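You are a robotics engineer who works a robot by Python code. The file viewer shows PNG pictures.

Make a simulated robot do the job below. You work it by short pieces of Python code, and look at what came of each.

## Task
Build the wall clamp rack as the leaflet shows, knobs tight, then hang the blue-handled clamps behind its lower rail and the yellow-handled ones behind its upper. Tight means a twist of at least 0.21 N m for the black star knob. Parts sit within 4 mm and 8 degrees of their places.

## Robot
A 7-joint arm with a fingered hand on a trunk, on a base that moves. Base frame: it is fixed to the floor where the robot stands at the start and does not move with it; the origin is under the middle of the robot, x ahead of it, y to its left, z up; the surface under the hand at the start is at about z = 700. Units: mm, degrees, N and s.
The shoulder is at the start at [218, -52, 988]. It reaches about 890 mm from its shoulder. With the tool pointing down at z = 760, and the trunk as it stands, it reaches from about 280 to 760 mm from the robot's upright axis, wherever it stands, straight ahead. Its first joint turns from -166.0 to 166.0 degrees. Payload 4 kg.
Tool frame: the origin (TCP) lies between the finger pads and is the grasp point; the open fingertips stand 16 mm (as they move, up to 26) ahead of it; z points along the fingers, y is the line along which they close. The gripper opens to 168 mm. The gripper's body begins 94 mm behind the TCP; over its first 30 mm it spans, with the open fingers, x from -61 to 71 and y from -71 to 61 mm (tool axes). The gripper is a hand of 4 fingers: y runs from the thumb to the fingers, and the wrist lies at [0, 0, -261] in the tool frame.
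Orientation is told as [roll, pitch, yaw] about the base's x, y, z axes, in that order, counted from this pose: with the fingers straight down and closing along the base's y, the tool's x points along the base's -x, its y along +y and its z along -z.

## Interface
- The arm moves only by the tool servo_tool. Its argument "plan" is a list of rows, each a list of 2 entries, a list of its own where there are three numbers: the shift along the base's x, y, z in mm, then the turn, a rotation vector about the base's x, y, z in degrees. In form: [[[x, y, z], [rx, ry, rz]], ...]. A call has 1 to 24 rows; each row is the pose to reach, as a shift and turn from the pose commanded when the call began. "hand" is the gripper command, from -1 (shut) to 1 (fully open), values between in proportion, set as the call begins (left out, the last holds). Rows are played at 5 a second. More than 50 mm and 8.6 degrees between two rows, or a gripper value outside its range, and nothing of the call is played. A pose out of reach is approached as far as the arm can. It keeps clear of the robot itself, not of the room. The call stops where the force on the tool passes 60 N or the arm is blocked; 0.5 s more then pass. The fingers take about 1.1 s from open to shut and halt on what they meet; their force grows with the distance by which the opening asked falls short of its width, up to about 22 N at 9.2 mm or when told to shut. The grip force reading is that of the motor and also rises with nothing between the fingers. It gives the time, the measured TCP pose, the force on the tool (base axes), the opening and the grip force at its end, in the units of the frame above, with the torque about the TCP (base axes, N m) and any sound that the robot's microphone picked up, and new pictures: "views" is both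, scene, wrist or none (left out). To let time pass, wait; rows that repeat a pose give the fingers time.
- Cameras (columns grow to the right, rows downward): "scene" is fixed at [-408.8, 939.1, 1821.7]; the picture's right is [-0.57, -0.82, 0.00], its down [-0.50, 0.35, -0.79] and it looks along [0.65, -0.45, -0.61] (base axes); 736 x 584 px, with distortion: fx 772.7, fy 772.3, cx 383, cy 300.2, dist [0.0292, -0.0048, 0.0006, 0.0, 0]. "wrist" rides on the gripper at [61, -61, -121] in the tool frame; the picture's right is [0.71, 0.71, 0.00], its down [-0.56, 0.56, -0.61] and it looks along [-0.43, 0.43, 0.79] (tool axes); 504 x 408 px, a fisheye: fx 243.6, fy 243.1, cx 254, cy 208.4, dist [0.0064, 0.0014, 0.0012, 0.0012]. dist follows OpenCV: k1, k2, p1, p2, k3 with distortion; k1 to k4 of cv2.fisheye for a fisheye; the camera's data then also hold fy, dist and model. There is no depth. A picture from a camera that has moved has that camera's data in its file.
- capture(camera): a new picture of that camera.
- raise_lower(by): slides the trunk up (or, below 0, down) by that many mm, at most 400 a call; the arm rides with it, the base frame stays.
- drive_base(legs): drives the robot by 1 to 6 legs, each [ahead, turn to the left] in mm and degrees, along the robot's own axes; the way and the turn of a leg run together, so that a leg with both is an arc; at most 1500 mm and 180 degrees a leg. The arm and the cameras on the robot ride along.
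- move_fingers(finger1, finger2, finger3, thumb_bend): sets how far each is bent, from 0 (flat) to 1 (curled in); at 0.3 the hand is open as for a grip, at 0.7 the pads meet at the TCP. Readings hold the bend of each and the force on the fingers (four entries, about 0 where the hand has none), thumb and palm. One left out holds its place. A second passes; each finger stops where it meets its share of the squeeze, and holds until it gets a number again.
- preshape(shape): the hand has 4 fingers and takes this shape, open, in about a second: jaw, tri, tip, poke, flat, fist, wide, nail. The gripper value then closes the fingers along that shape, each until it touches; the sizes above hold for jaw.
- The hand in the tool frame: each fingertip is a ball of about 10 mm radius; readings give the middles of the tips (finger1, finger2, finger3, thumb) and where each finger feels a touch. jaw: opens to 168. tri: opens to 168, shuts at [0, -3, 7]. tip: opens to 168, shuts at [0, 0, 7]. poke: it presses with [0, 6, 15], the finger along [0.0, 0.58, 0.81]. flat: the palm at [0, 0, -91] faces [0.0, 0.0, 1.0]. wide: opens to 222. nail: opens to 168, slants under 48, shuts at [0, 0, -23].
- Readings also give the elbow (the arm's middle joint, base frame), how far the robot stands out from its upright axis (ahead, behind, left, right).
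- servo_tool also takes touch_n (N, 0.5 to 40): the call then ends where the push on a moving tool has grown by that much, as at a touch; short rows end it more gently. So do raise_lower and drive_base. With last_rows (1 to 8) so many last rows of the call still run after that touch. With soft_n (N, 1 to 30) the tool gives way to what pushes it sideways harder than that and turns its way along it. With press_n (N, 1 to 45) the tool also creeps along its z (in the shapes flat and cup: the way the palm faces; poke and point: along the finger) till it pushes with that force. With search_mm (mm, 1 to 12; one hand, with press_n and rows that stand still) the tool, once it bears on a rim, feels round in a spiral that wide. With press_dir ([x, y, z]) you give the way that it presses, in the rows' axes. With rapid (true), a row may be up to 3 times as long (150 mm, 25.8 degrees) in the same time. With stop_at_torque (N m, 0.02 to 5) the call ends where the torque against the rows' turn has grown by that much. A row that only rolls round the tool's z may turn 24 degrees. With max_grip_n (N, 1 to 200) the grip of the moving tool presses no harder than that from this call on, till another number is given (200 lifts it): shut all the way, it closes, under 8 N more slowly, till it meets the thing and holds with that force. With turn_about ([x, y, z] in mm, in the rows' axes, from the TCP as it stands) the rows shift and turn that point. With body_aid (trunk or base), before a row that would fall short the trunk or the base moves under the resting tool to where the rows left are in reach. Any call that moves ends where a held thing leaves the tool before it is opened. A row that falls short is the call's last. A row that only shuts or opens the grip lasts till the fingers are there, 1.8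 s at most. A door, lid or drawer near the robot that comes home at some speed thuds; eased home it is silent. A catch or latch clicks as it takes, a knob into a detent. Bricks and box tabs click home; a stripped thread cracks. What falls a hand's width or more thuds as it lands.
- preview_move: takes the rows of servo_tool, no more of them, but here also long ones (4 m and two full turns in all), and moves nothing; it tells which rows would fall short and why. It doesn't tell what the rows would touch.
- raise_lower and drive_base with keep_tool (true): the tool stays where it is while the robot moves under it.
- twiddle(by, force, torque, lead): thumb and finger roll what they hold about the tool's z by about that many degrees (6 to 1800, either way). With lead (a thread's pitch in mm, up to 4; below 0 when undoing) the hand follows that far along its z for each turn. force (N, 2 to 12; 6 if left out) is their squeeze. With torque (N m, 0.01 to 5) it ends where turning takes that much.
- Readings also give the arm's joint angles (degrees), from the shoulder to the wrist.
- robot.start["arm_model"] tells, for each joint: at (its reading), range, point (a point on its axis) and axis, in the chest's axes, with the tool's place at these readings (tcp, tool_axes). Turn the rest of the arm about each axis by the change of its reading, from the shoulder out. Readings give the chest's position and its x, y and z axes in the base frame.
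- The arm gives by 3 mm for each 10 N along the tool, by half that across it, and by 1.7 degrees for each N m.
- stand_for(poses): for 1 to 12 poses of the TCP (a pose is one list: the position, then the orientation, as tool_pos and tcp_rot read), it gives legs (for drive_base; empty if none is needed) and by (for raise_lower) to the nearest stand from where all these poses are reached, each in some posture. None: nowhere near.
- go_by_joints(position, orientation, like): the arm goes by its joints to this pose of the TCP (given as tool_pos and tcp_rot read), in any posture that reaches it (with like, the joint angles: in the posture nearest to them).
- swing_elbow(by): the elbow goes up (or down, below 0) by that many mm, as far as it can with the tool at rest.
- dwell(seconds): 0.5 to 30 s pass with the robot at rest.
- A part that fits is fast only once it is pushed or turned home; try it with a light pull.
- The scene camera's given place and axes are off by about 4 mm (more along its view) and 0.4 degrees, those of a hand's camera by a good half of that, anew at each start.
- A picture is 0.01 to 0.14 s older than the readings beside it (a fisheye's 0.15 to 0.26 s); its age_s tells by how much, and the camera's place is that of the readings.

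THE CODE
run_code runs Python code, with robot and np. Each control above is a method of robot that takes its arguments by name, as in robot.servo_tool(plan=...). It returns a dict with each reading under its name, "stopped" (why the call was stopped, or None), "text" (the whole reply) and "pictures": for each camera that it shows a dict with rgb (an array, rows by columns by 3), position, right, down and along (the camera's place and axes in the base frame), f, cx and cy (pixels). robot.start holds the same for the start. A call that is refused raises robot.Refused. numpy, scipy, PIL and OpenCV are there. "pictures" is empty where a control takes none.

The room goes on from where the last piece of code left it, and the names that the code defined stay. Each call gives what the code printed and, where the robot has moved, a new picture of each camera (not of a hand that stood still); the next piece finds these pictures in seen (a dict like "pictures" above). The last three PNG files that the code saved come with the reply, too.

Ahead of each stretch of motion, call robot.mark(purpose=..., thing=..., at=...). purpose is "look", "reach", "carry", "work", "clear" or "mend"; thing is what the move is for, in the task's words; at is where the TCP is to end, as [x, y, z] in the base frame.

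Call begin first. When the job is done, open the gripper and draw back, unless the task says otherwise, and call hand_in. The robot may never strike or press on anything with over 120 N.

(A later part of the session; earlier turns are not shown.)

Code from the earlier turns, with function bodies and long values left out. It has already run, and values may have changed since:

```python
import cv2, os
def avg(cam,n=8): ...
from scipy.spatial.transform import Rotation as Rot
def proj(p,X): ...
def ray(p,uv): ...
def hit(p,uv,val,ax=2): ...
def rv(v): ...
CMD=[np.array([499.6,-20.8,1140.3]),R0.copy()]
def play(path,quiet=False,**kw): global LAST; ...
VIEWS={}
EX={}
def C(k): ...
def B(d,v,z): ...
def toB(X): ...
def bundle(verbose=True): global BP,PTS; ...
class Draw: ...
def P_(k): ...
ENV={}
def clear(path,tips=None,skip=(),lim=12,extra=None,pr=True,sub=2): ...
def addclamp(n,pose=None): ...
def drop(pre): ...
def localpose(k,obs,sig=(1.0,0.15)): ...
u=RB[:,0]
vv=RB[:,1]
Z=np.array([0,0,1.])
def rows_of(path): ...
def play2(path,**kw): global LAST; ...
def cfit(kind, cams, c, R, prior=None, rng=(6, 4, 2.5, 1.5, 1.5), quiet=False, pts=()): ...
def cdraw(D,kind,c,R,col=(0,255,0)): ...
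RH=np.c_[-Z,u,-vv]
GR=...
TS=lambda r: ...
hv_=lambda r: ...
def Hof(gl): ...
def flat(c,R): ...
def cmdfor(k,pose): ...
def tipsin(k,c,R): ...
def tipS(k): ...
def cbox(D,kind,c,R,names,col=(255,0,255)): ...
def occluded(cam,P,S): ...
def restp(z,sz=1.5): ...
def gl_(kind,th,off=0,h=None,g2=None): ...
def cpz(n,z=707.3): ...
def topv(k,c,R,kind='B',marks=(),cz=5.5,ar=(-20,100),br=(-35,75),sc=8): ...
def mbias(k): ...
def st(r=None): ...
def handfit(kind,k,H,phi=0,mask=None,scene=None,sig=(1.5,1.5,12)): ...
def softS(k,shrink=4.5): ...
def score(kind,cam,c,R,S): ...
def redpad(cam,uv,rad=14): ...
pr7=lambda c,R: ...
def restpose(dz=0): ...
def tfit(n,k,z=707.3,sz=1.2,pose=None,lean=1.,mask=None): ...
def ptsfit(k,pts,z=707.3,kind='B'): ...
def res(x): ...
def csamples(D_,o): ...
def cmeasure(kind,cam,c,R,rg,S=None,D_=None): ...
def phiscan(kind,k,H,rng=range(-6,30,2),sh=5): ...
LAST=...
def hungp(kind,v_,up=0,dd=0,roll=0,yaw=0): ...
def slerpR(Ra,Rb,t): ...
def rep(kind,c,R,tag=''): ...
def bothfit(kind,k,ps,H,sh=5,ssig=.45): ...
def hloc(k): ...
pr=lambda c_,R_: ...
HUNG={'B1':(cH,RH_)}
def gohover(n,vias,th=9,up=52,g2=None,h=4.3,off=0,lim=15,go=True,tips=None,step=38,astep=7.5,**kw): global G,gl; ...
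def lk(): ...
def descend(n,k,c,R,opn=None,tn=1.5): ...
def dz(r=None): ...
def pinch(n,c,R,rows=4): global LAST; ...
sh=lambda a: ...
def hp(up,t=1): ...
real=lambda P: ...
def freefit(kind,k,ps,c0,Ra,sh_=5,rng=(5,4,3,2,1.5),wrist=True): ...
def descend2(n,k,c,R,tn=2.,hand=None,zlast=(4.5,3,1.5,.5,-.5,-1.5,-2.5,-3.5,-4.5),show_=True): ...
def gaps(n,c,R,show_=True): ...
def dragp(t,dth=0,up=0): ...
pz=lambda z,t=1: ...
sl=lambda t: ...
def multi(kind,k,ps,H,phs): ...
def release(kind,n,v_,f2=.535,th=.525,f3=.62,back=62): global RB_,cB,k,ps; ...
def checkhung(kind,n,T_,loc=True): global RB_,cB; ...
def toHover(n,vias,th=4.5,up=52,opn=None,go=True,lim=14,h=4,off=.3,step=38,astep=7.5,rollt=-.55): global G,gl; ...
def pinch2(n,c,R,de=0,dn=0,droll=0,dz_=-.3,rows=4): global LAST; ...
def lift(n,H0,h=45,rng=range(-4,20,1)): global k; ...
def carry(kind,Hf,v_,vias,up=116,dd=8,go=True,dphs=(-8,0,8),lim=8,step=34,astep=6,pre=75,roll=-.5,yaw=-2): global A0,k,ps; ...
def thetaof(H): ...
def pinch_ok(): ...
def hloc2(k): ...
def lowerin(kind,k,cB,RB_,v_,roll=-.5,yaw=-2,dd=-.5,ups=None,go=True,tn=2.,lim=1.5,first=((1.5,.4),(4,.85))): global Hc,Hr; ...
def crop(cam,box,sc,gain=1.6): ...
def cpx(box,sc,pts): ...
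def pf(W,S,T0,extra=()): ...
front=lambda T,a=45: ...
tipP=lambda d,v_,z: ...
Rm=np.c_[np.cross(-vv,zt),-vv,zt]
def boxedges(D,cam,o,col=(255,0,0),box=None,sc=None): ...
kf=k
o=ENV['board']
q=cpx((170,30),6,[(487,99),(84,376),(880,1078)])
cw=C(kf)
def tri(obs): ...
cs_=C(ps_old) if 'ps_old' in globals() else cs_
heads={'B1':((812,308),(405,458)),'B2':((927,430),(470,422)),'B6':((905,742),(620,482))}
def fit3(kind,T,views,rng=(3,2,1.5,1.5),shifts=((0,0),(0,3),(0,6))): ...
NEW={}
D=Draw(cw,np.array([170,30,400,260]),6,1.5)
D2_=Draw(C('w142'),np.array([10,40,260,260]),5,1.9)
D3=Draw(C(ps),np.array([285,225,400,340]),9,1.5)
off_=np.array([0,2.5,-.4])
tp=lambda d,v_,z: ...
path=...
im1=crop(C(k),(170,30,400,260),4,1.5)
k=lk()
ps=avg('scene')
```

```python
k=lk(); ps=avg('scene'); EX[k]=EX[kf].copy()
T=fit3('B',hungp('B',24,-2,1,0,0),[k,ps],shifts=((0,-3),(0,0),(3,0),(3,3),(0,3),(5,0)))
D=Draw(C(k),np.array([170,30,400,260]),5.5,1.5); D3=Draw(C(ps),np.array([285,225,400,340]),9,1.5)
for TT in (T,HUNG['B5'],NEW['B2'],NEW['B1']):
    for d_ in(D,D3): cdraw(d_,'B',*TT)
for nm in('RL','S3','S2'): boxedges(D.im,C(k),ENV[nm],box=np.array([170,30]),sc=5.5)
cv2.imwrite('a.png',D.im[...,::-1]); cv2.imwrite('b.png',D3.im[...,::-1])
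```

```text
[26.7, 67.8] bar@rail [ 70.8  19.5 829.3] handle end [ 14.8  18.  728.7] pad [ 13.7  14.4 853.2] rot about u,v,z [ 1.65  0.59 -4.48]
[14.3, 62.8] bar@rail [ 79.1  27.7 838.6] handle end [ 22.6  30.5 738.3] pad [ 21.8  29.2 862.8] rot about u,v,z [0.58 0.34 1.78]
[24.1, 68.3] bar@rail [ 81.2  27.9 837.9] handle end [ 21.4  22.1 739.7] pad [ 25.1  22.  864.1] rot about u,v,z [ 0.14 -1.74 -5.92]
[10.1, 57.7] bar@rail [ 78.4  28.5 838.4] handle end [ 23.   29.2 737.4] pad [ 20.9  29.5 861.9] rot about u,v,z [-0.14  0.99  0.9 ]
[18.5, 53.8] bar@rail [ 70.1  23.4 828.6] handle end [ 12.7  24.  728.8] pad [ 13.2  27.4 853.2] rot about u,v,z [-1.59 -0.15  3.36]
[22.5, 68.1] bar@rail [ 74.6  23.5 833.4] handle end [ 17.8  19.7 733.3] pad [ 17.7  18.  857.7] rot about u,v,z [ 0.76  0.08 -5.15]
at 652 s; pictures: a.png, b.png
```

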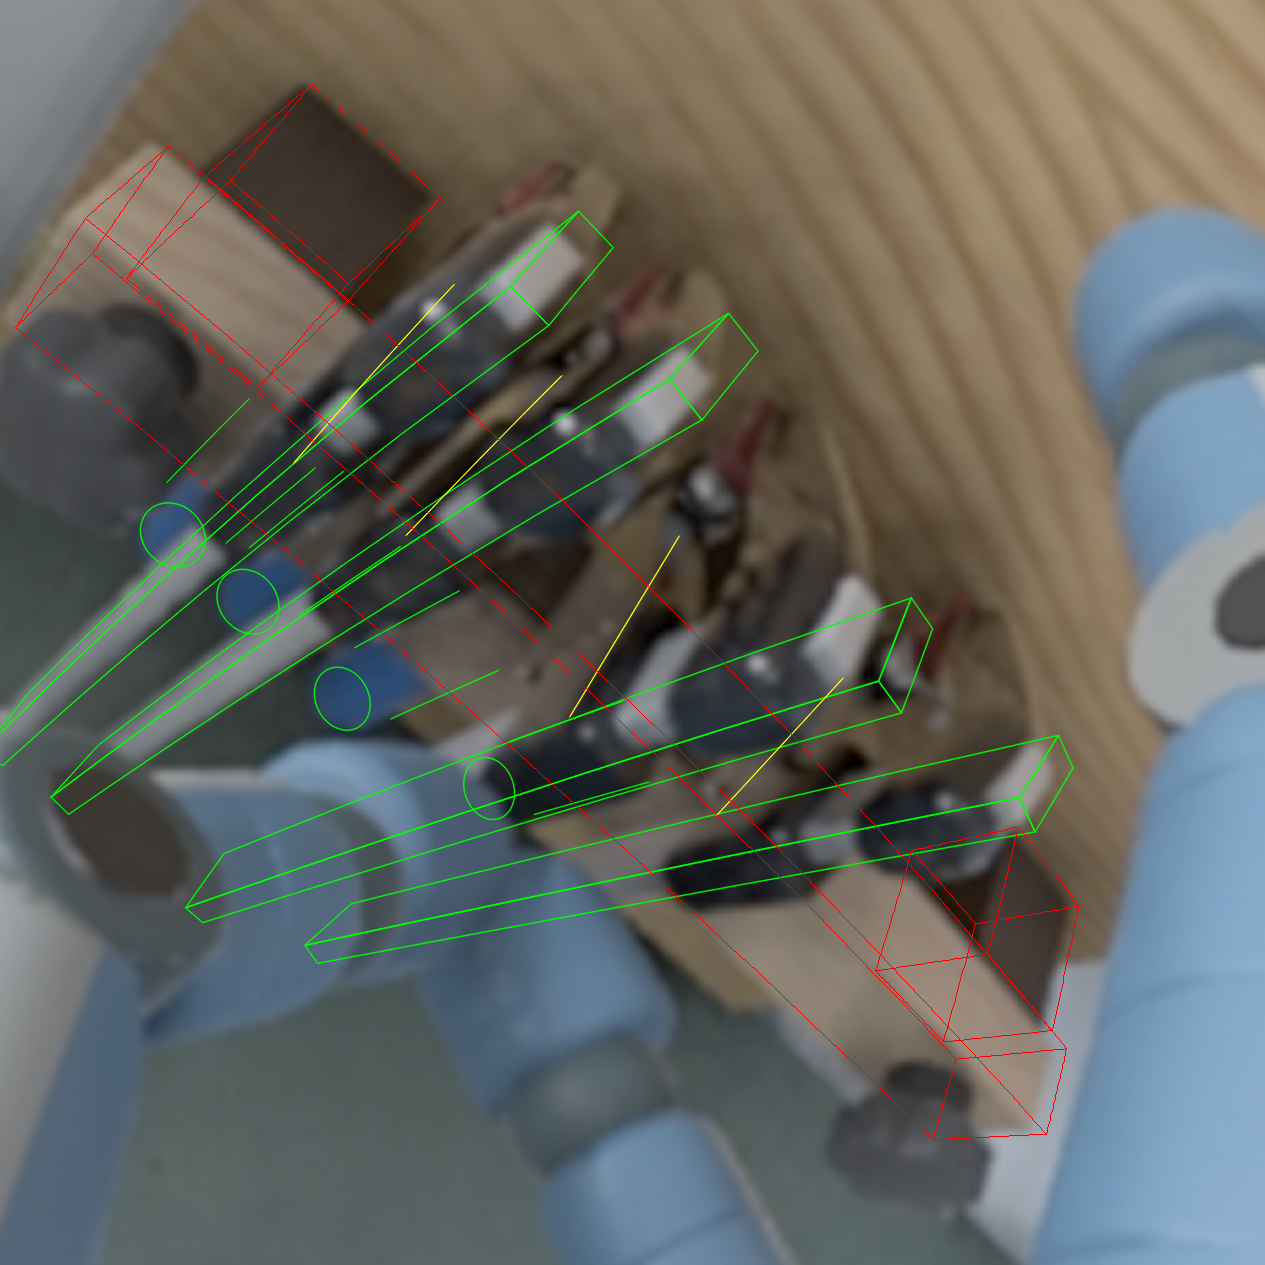

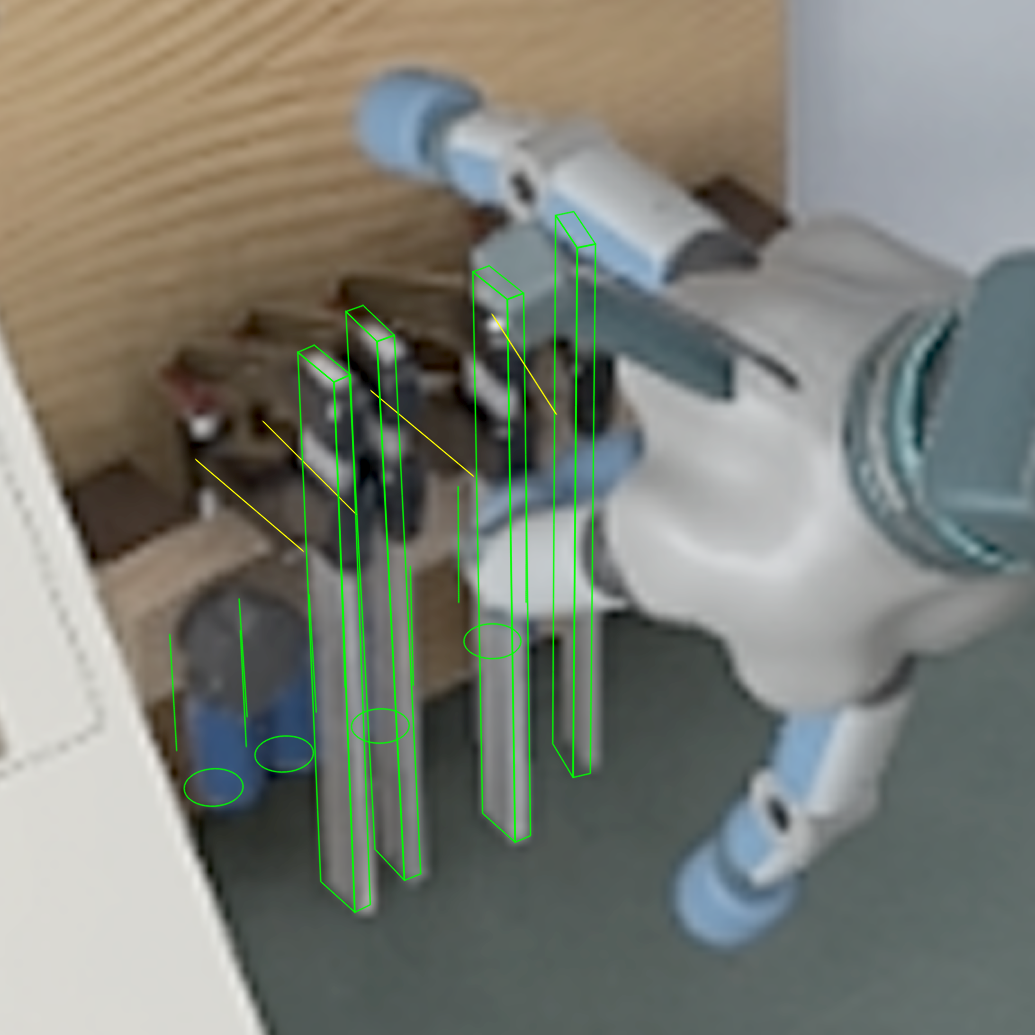

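```python
def onz(cam,box,sc,pt,z): return toB(hit(cam,cpx(box,sc,[pt])[0],z))[:2].round(1)
cw=C(k); cs_=C(ps); print('hand',toB(P_(k)[0]),toB(np.array(LAST['tool_pos'])),toB(CMD[0]))
for nm,hd,bl in(('B1',(538,275),None),('B2',(665,398),(597,345)),('B6',(843,625),(708,487)),('B5',(1018,787),(897,665))):
    print(nm,'head',onz(cw,(170,30),5.5,hd,897.5),'ball',bl and onz(cw,(170,30),5.5,bl,853))
for nm,hd,tl in(('B1',(332,372),(366,916)),('B2',(386,343),(416,882)),('B6',None,(523,843)),('B5',None,(590,772))):
    print(nm,'scene head',hd and onz(cs_,(285,225),9,hd,897.5),'tail front',onz(cs_,(285,225),9,tl,738))
print('spacer corners',onz(cw,(170,30),5.5,(305,83),835.1),onz(cw,(170,30),5.5,(437,198),835.1),onz(cw,(170,30),5.5,(1072,905),835.1))
```

```text
hand [108.26  28.25 853.32] [109.21  30.18 853.5 ] [110.22  31.54 855.1 ]
B1 head [77.4 74.6] ball None
B2 head [76.9 58.5] ball [22.1 52.1]
B6 head [80.1 30.6] ball [26.4 26.4]
B5 head [74.5 -1. ] ball [ 20.6 -18.9]
B1 scene head [76.3 72.1] tail front [79.7 73.3]
B2 scene head [75.2 55.6] tail front [77.4 56.1]
B6 scene head None tail front [82.7 26.8]
B5 scene head None tail front [71.6 -3.4]
spacer corners [  1.2 109.2] [ 0.7 81.5] [   1.7 -106. ]
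at 652 s; pictures: none, as the robot has not moved
```

```python
o=ENV['leaf']; Lc=o[1]+o[2][:,2]*1.5; ex,ey=-o[2][:,1],o[2][:,0]   # right, up on the sheet
def sheet(cam,x0,x1,y0,y1,sc):
    X,Y=np.meshgrid(np.arange(x0,x1,1/sc),np.arange(y1,y0,-1/sc)); P=Lc+X.ravel()[:,None]*ex+Y.ravel()[:,None]*ey
    uv=proj(cam,P).astype(np.float32); return cv2.remap(cam['rgb'],uv[:,0].reshape(X.shape),uv[:,1].reshape(X.shape),cv2.INTER_CUBIC)
ctr=Lc+ex*105+ey*-105; cand=[]
for kk,V_ in VIEWS.items():
    if V_.get('model')!='fisheye' or 'tips' not in V_: continue
    cam=C(kk); P=np.array([ctr+ex*a+ey*b for a in(-60,0,60) for b in(-25,25)]); d_=ctr-cam['position']; dist_=np.linalg.norm(d_); cosn=-(d_@o[2][:,2])/dist_
    uv=proj(cam,P); ins=(np.hypot(uv[:,0]-254,uv[:,1]-208)<250)&(uv[:,1]>0)&(uv[:,1]<408)&((P-cam['position'])@cam['along']>0)
    if cosn>.2 and ins.all():
        vis=1-occluded(cam,P,softS(kk,2)).mean()
        cand.append((round(vis*np.sqrt(cosn)/dist_*1000,2),kk,round(dist_),round(cosn,2),round(vis,2)))
cand.sort(reverse=True); print(cand[:10])
ims=[sheet(C(kk),10,200,-145,-65,5) for _,kk,*_ in cand[:7]]+[sheet(C(ps),10,200,-145,-65,5)]
cv2.imwrite('a.png',np.vstack([np.hstack(ims[i:i+2]) for i in range(0,8,2)])[...,::-1])
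```

```text
[(np.float64(2.42), 'w126', 339, np.float64(0.68), np.float64(1.0)), (np.float64(2.28), 'w139', 204, np.float64(0.87), np.float64(0.5)), (np.float64(2.25), 'w135', 207, np.float64(0.87), np.float64(0.5)), (np.float64(2.03), 'w21', 279, np.float64(0.32), np.float64(1.0)), (np.float64(1.86), 'w124', 313, np.float64(0.76), np.float64(0.67)), (np.float64(1.72), 'w136', 180, np.float64(0.86), np.float64(0.33)), (np.float64(1.61), 'w131', 348, np.float64(0.7), np.float64(0.67)), (np.float64(1.61), 'w130', 348, np.float64(0.7), np.float64(0.67)), (np.float64(1.61), 'w129', 348, np.float64(0.7), np.float64(0.67)), (np.float64(1.52), 'w138', 204, np.float64(0.87), np.float64(0.33))]
at 652 s; pictures: a.png
```

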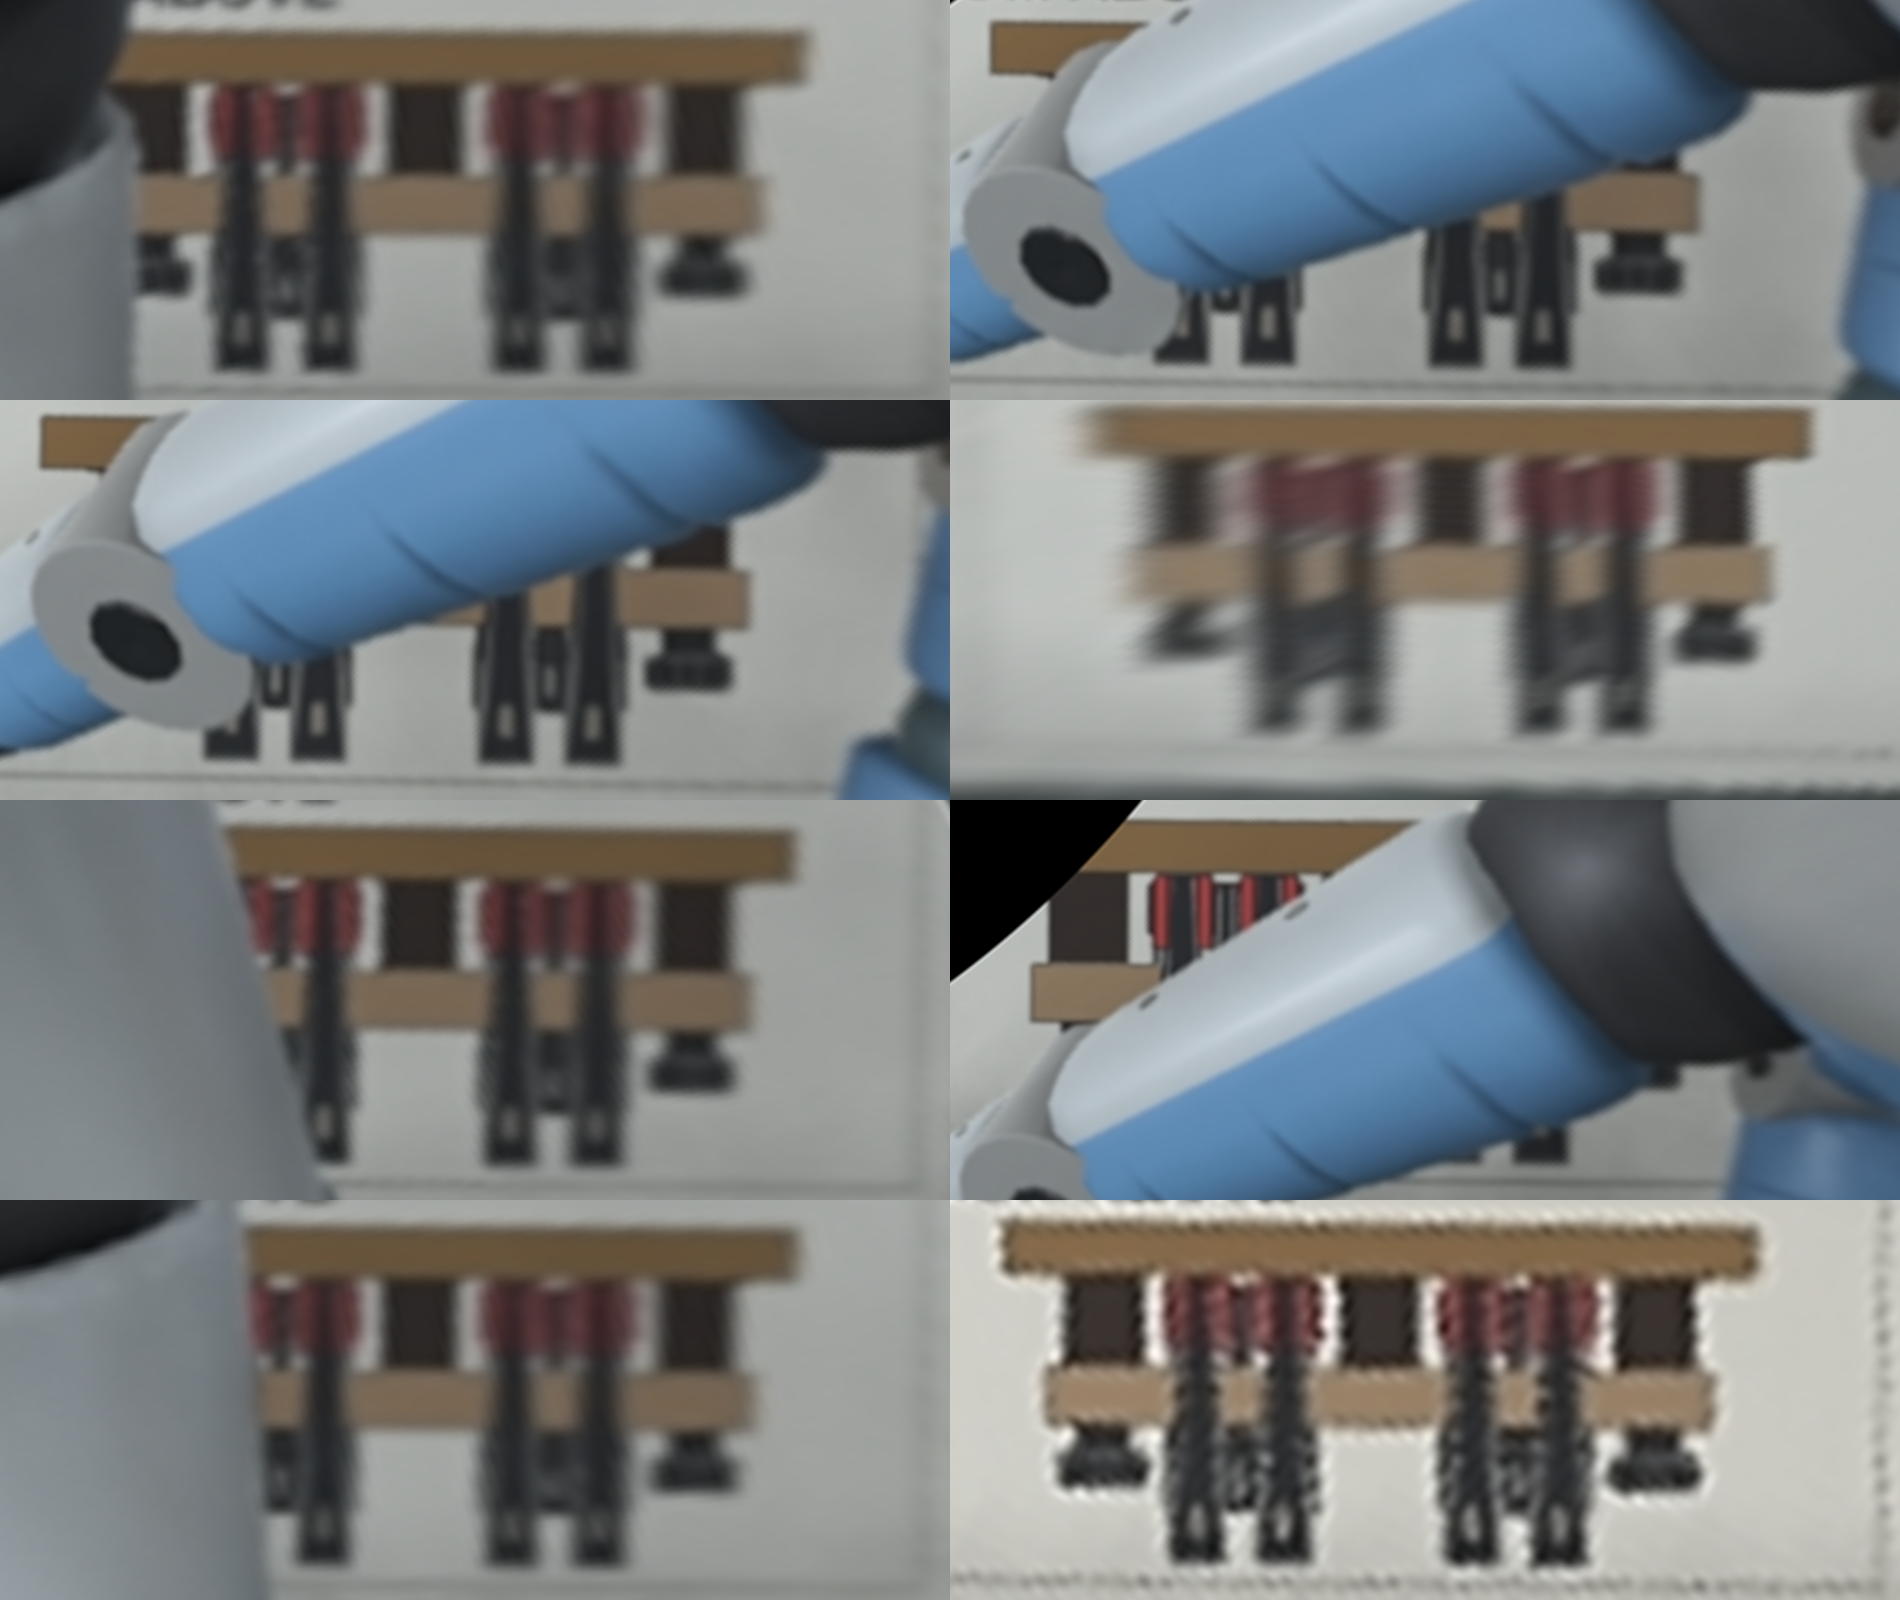

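```python
GR['B']['dc']=71.; GR['Y']['dc']=84.5
def setH(nm,d,v_,yaw=0,roll=0):
    Rr=rv(Z*yaw)@rv(u*roll)@RH; HUNG[nm]=(B(d,v_,833.5)-Rr@np.array([64.5,0,0]),Rr); drop(nm); addclamp(nm,HUNG[nm])
setH('B1',73.5,72.5,-2); setH('B2',72.3,56,-7.5); setH('B6',75.5,26.6,-4); setH('B5',67,-6.4,-18.5,1)
rp=lambda d,v_,z=832.5:(B(d,v_,z)-Rm[:,2]*5.6,Rm)
for d,v_,nm in((92,27,'B6'),(87.5,27,'B6'),(89,56.5,'B2'),(87,46.5,'B2'),(90,72.7,'B1'),(87.5,67,'B1')):
    print(nm,d,v_,{a:b[:2] for a,b in clear([rp(d,v_)],lim=9,pr=False).items()},{a:b[:2] for a,b in clear([rp(d,v_)],lim=30,pr=False).items() if a[0]!='B'})
for d,v_ in((74,-4),(77,-27)): print('B5',{a:b[:2] for a,b in clear([rp(d,v_)],TS(14),lim=14,pr=False).items()})
print(robot.preview_move(plan=rows_of([rp(97,27),rp(87,27),rp(97,56),rp(97,73),rp(87,67),rp(97,-4),rp(74,-4),rp(77,-27)]))['text'].split('\n')[0][:200])
```

```text
B6 92 27 {'B6bar': (-0.8, 'f2t'), 'B6col': (3.3, 'f2d')} {'board': (26.8, 'f1t'), 'RL': (29.3, 'f2t'), 'Y2fj2': (27.8, 'f3t'), 'Y2pad': (24.6, 'f3t')}
B6 87.5 27 {'B2col': (6.6, 'f4d'), 'B6bar': (-4.6, 'f2t'), 'B6col': (1.0, 'f2d')} {'board': (22.3, 'f1t'), 'RL': (24.8, 'f2t'), 'Y2fj2': (29.4, 'f3t'), 'Y2pad': (27.0, 'f3t')}
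B2 89 56.5 {'B1bar': (1.8, 'f4t'), 'B1col': (2.3, 'f4d'), 'B2bar': (-0.5, 'f2t'), 'B2col': (3.4, 'f2d'), 'B6col': (5.5, 'f2d')} {'board': (23.8, 'f1t'), 'RL': (26.3, 'f2t'), 'NLL': (14.0, 'f4d'), 'Y2fj2': (23.4, 'f3t'), 'Y2pad': (24.2, 'f3t')}
B2 87 46.5 {'B1bar': (6.5, 'f4d'), 'B1col': (3.7, 'f4d'), 'B2bar': (-1.9, 'f4t'), 'B2col': (1.9, 'f4d'), 'B6bar': (0.2, 'f2d'), 'B6col': (0.8, 'f2d')} {'board': (21.8, 'f1t'), 'RL': (24.3, 'f2t'), 'NLL': (20.0, 'f4d'), 'Y2fj2': (25.2, 'f3t'), 'Y2pad': (25.4, 'f3t')}
B1 90 72.7 {'NLL': (4.1, 'f4t'), 'B1bar': (-0.7, 'f2t'), 'B1col': (3.4, 'f2d'), 'B2bar': (2.8, 'f2t'), 'B2col': (4.3, 'f2d')} {'board': (24.8, 'f1t'), 'studLL': (23.9, 'f4t'), 'RL': (27.3, 'f2t'), 'NLL': (4.1, 'f4t'), 'Y2fj2': (22.1, 'f3t'), 'Y2pad': (24.0, 'f3t')}
B1 87.5 67 {'NLL': (5.7, 'f4t'), 'B1bar': (-2.6, 'f4t'), 'B1col': (1.5, 'f4d'), 'B2bar': (-2.0, 'f2t'), 'B2col': (2.1, 'f2d')} {'board': (22.3, 'f1t'), 'studLL': (24.6, 'f4t'), 'RL': (24.8, 'f2t'), 'NLL': (5.7, 'f4t'), 'Y2fj2': (22.9, 'f3t'), 'Y2pad': (25.0, 'f3t')}
B5 {'board': (8.1, 'f1t'), 'RL': (10.9, 'f4t'), 'B6bar': (-4.9, 'f4d'), 'B6col': (-7.6, 'f4d'), 'B6arm': (3.2, 'f4d'), 'B5bar': (0.6, 'f2t'), 'B5col': (4.5, 'f4d'), 'B5arm': (5.3, 'f2t')}
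B5 {'board': (11.1, 'f1t'), 'RL': (13.9, 'f4t'), 'B6col': (9.4, 'f4d'), 'B5bar': (-4.4, 'f4d'), 'B5col': (-1.1, 'f4d'), 'B5arm': (8.0, 'f4t')}
every row is in reach
at 652 s; pictures: scene, wrist
```

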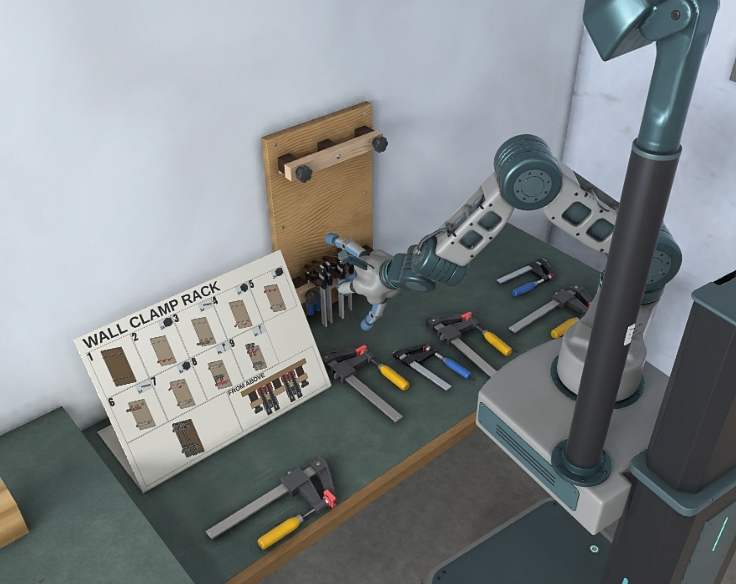

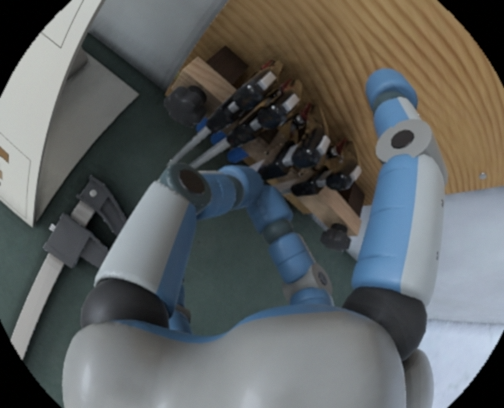

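```python
off_=np.array([1.3,2.5,1.5])
robot.mark(purpose='mend',thing='blue-handled clamps knocked askew',at=tp(87.5,27,831)[0].tolist())
play([tp(102,28,840),tp(99,27,833)],quiet=True)
r=play2([tp(d,27,831) for d in (96,94,92.5,91,89.5,88,87)],touch_n=1.2); st()
print('tip centre by readings',toB(np.array(LAST['tool_pos'])+Rm[:,2]*5.6),'cmd',toB(CMD[0]+Rm[:,2]*5.6))
k=lk(); cv2.imwrite('a.png',crop(C(k),(170,30,400,260),5,1.5)[...,::-1])
```

```text
654.1 None F [ 0.29 -0.13  0.1 ] tq -0.009 tcp [ 91.89  28.5  834.  ] fk [ 92.75  30.04 834.84] [180.  35.  -0.] [60.7, -116.9, 50.6, 102.2, 39.7, -12.3, 133.9] [0.0, 0.1, 0.0, 0.0, 0.1, 0.1] None
654.1 tip pos [725.4, 253.4, 834.0] [-0.1, 55.1, -173.5] F [0.3, -0.1, 0.1] tq [0.01, 0.01, 0.0] bend [0.28, 0.71, 0.27, 0.7] ff [0.0, 0.1, 0.0, 0.0, 0.1, 0.1] tips [[97.5, 0.7, 4.7], [-0.1, 5.8, 6.4], [-96.6, 0.5, 6.4], [-0.3, -6.1, 4.9]] touch-tip [None, None, None, None] None None
tip centre by readings [ 87.3   28.5  830.79] cmd [ 87.37  28.52 830.79]
at 654 s; pictures: scene, wrist, a.png
```

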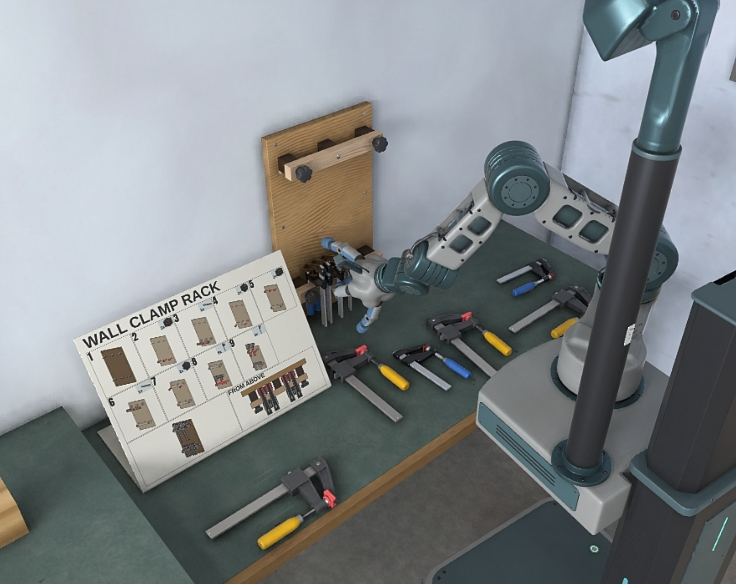

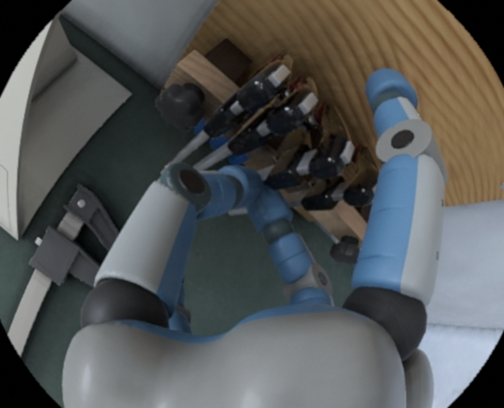

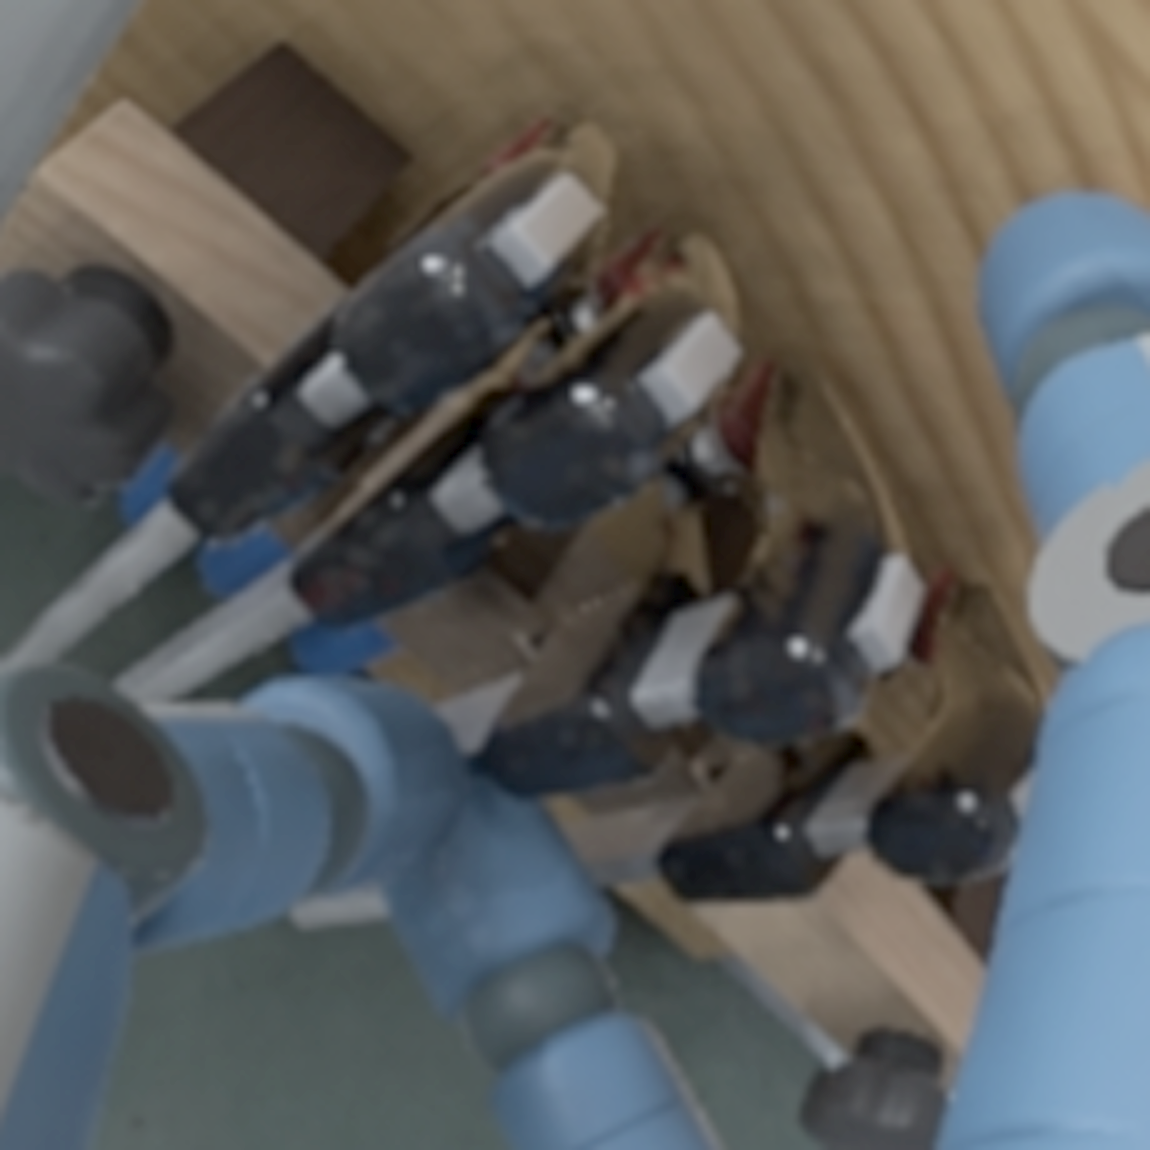

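```python
ps=avg('scene'); cs_=C(ps)
o=ENV['S3']; PTS['s3d']=o[1]+o[2]@(np.array([1,-1,1])*o[3]); PTS['rLb']=B(32,117,835.5); PTS['rLf']=B(52,117,835.5)
q=cpx((170,30),5,[(282,43),(410,160),(123,98),(37,176)])
localpose(k,{'s3c':q[0],'s3d':q[1],'rLb':q[2],'rLf':q[3]},(2.5,.25)); cw=C(k); print('hand',toB(P_(k)[0]),toB(np.array(LAST['tool_pos'])))
for nm,hd in(('B1',(555,218)),('B2',(697,360)),('B6',(893,605))): print(nm,[onz(cw,(170,30),5,hd,z) for z in(897.5,900)])
for nm,hd in(('B1',(182,515)),('B2',(303,597)),('B6',(478,765)),('B5',(662,865))): print(nm,'collar',[onz(cw,(170,30),5,hd,z) for z in(844.5,847)])
D3=Draw(cs_,np.array([285,225,400,340]),9,1.5)
for nm in('B1','B2','B6','B5'): cdraw(D3,'B',*HUNG[nm])
cv2.imwrite('b.png',D3.im[...,::-1])
im=crop(cw,(170,30,400,260),5,1.5).copy(); p_,Q_=P_(k)
for t in (VIEWS[k]['tips'][1],VIEWS[k]['tips'][3]):
    X=p_+Q_@t; uv=(proj(cw,X)[0]-[170,30]+.5)*5-.5; rr=10/np.linalg.norm(X-cw['position'])*243*5; cv2.circle(im,tuple(uv.astype(int)),int(rr),(0,255,0),1)
cv2.imwrite('a.png',im[...,::-1])
```

```text
local [-0.65 -0.76  3.18 -0.    0.13 -0.48] [ 0.01  1.7   1.02  0.88  0.04  0.24 -1.02 -2.28]
hand [ 93.32  26.79 837.28] [ 91.89  28.5  834.  ]
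B1 [array([73.4, 73.7]), array([76.9, 74.4])]
B2 [array([72.5, 56.5]), array([76.1, 57.9])]
B6 [array([73.7, 25.8]), array([77.2, 28.6])]
B1 collar [array([84. , 75.8]), array([85.6, 76.1])]
B2 collar [array([82.1, 59.4]), array([83.8, 60. ])]
B6 collar [array([84.2, 30.3]), array([85.8, 31.6])]
B5 collar [array([77. , -1.4]), array([78.8,  0.6])]
at 654 s; pictures: b.png, a.png
```

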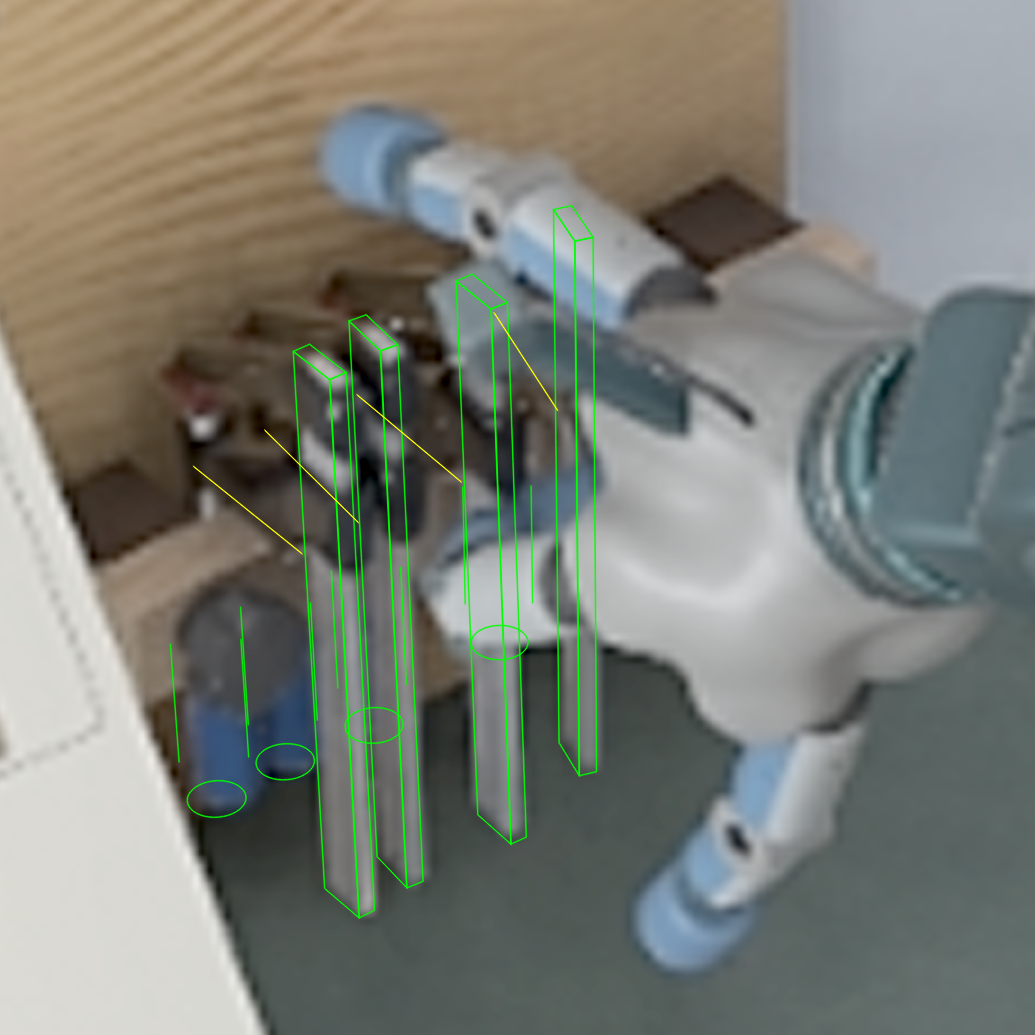

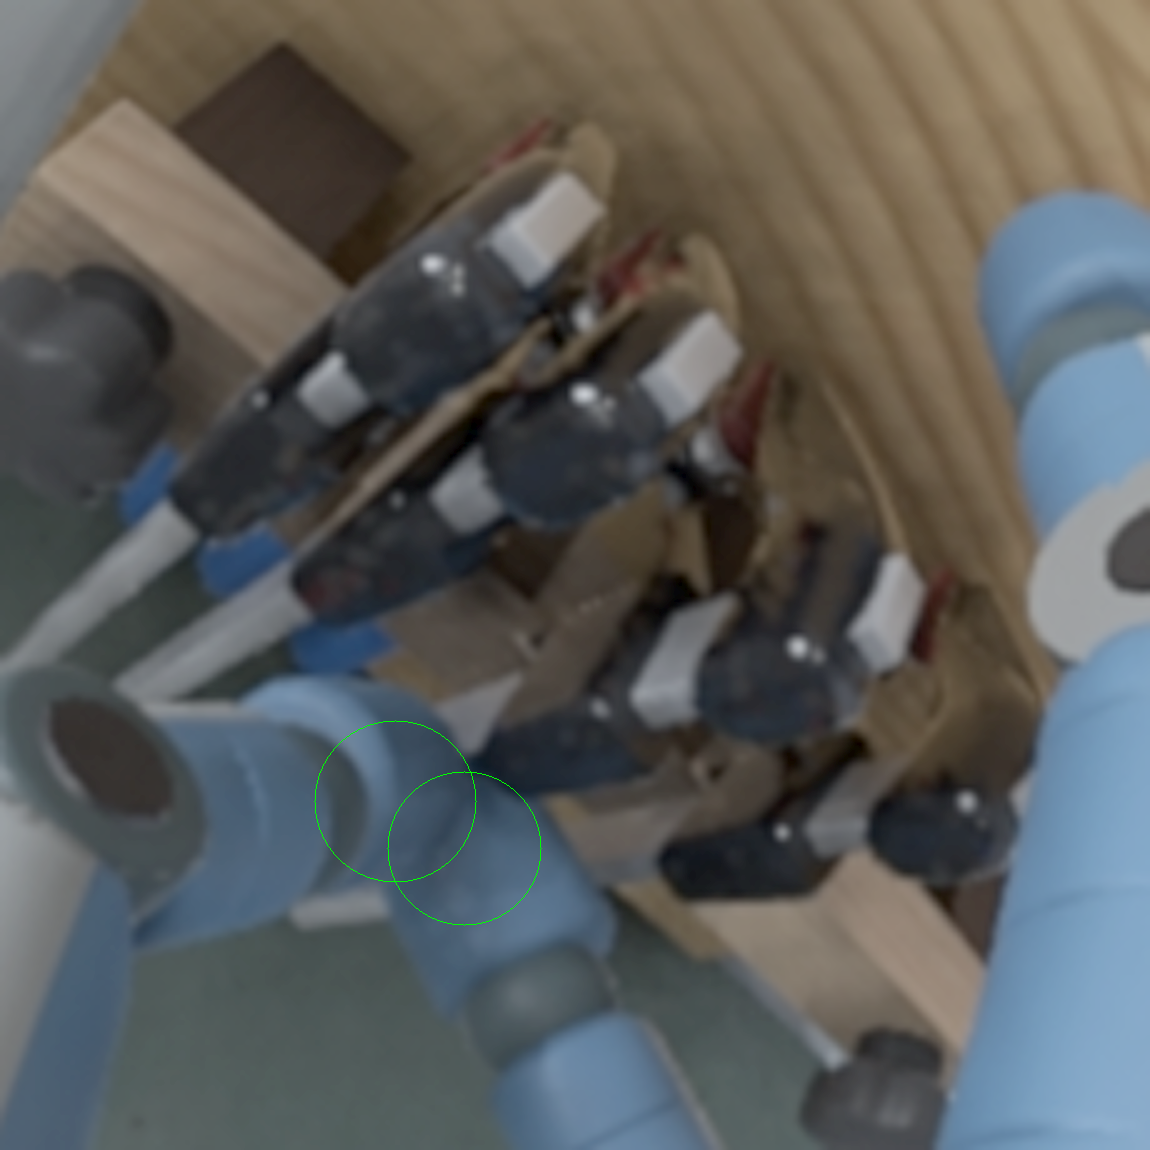

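```python
off_=np.array([.8,1.0,1.5])   # rows below are in readings
rows=[(85,28.8),(85,28.8),(89,30),(95,38),(95,54),(90,58),(86.3,58),(85.5,55.5),(85,52),(84.6,48.4),(84.6,48.2),(89,48.5),(95,56),(95,72),(91,75),(87.2,75),(86,72),(84.8,68.6),(84.8,68.5),(89,68.5),(97,64),(101,50),(101,50)]
r=play2([tp(d,v_,830.5) for d,v_ in rows],touch_n=6); st()
```

```text
660.9 None F [0.74 0.32 0.3 ] tq -0.017 tcp [106.99  52.27 836.1 ] fk [108.05  52.72 835.85] [180.  35.  -0.] [58.4, -119.4, 50.7, 102.3, 42.5, -9.6, 137.3] [0.0, 0.0, 0.1, 0.0, 0.1, 0.0] None
660.9 tip pos [707.7, 275.3, 836.1] [-0.1, 55.1, -173.4] F [0.7, 0.4, 0.3] tq [0.01, 0.03, -0.01] bend [0.27, 0.71, 0.27, 0.7] ff [0.0, 0.0, 0.1, 0.0, 0.1, 0.0] tips [[97.5, 0.7, 4.7], [0.2, 7.0, 7.1], [-96.6, 0.5, 6.4], [-0.3, -6.1, 4.9]] touch-tip [None, None, None, None] None None
at 661 s; pictures: scene, wrist
```

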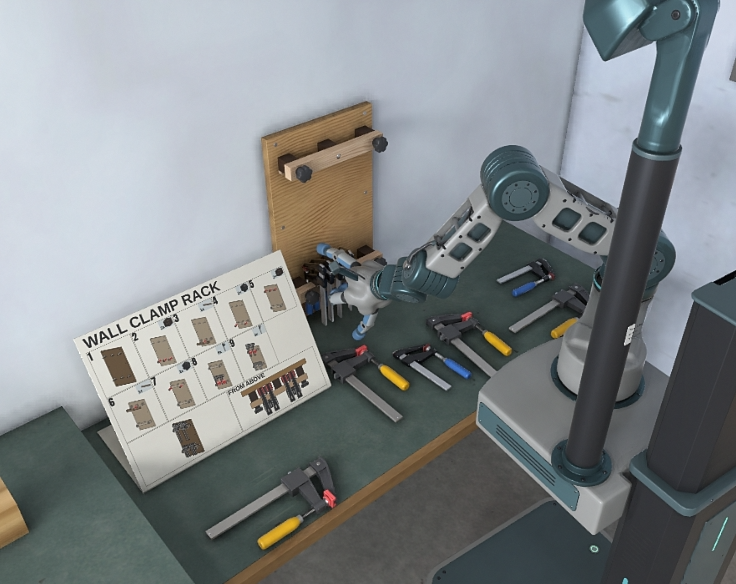

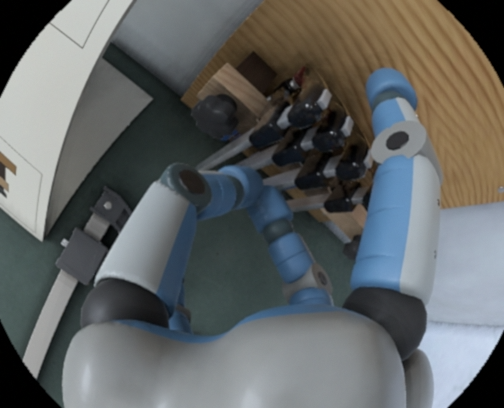

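```python
k=lk(); ps=avg('scene'); cs_=C(ps)
im=crop(C(k),(170,30,400,260),5,1.5).copy(); cv2.imwrite('a.png',im[...,::-1])
D3=Draw(cs_,np.array([285,225,400,340]),9,1.5)
for v_ in (67.6,47.4,27): cdraw(D3,'B',*hungp('B',v_,-2,-.5))
cv2.imwrite('b.png',D3.im[...,::-1])
```

```text
at 661 s; pictures: a.png, b.png
```

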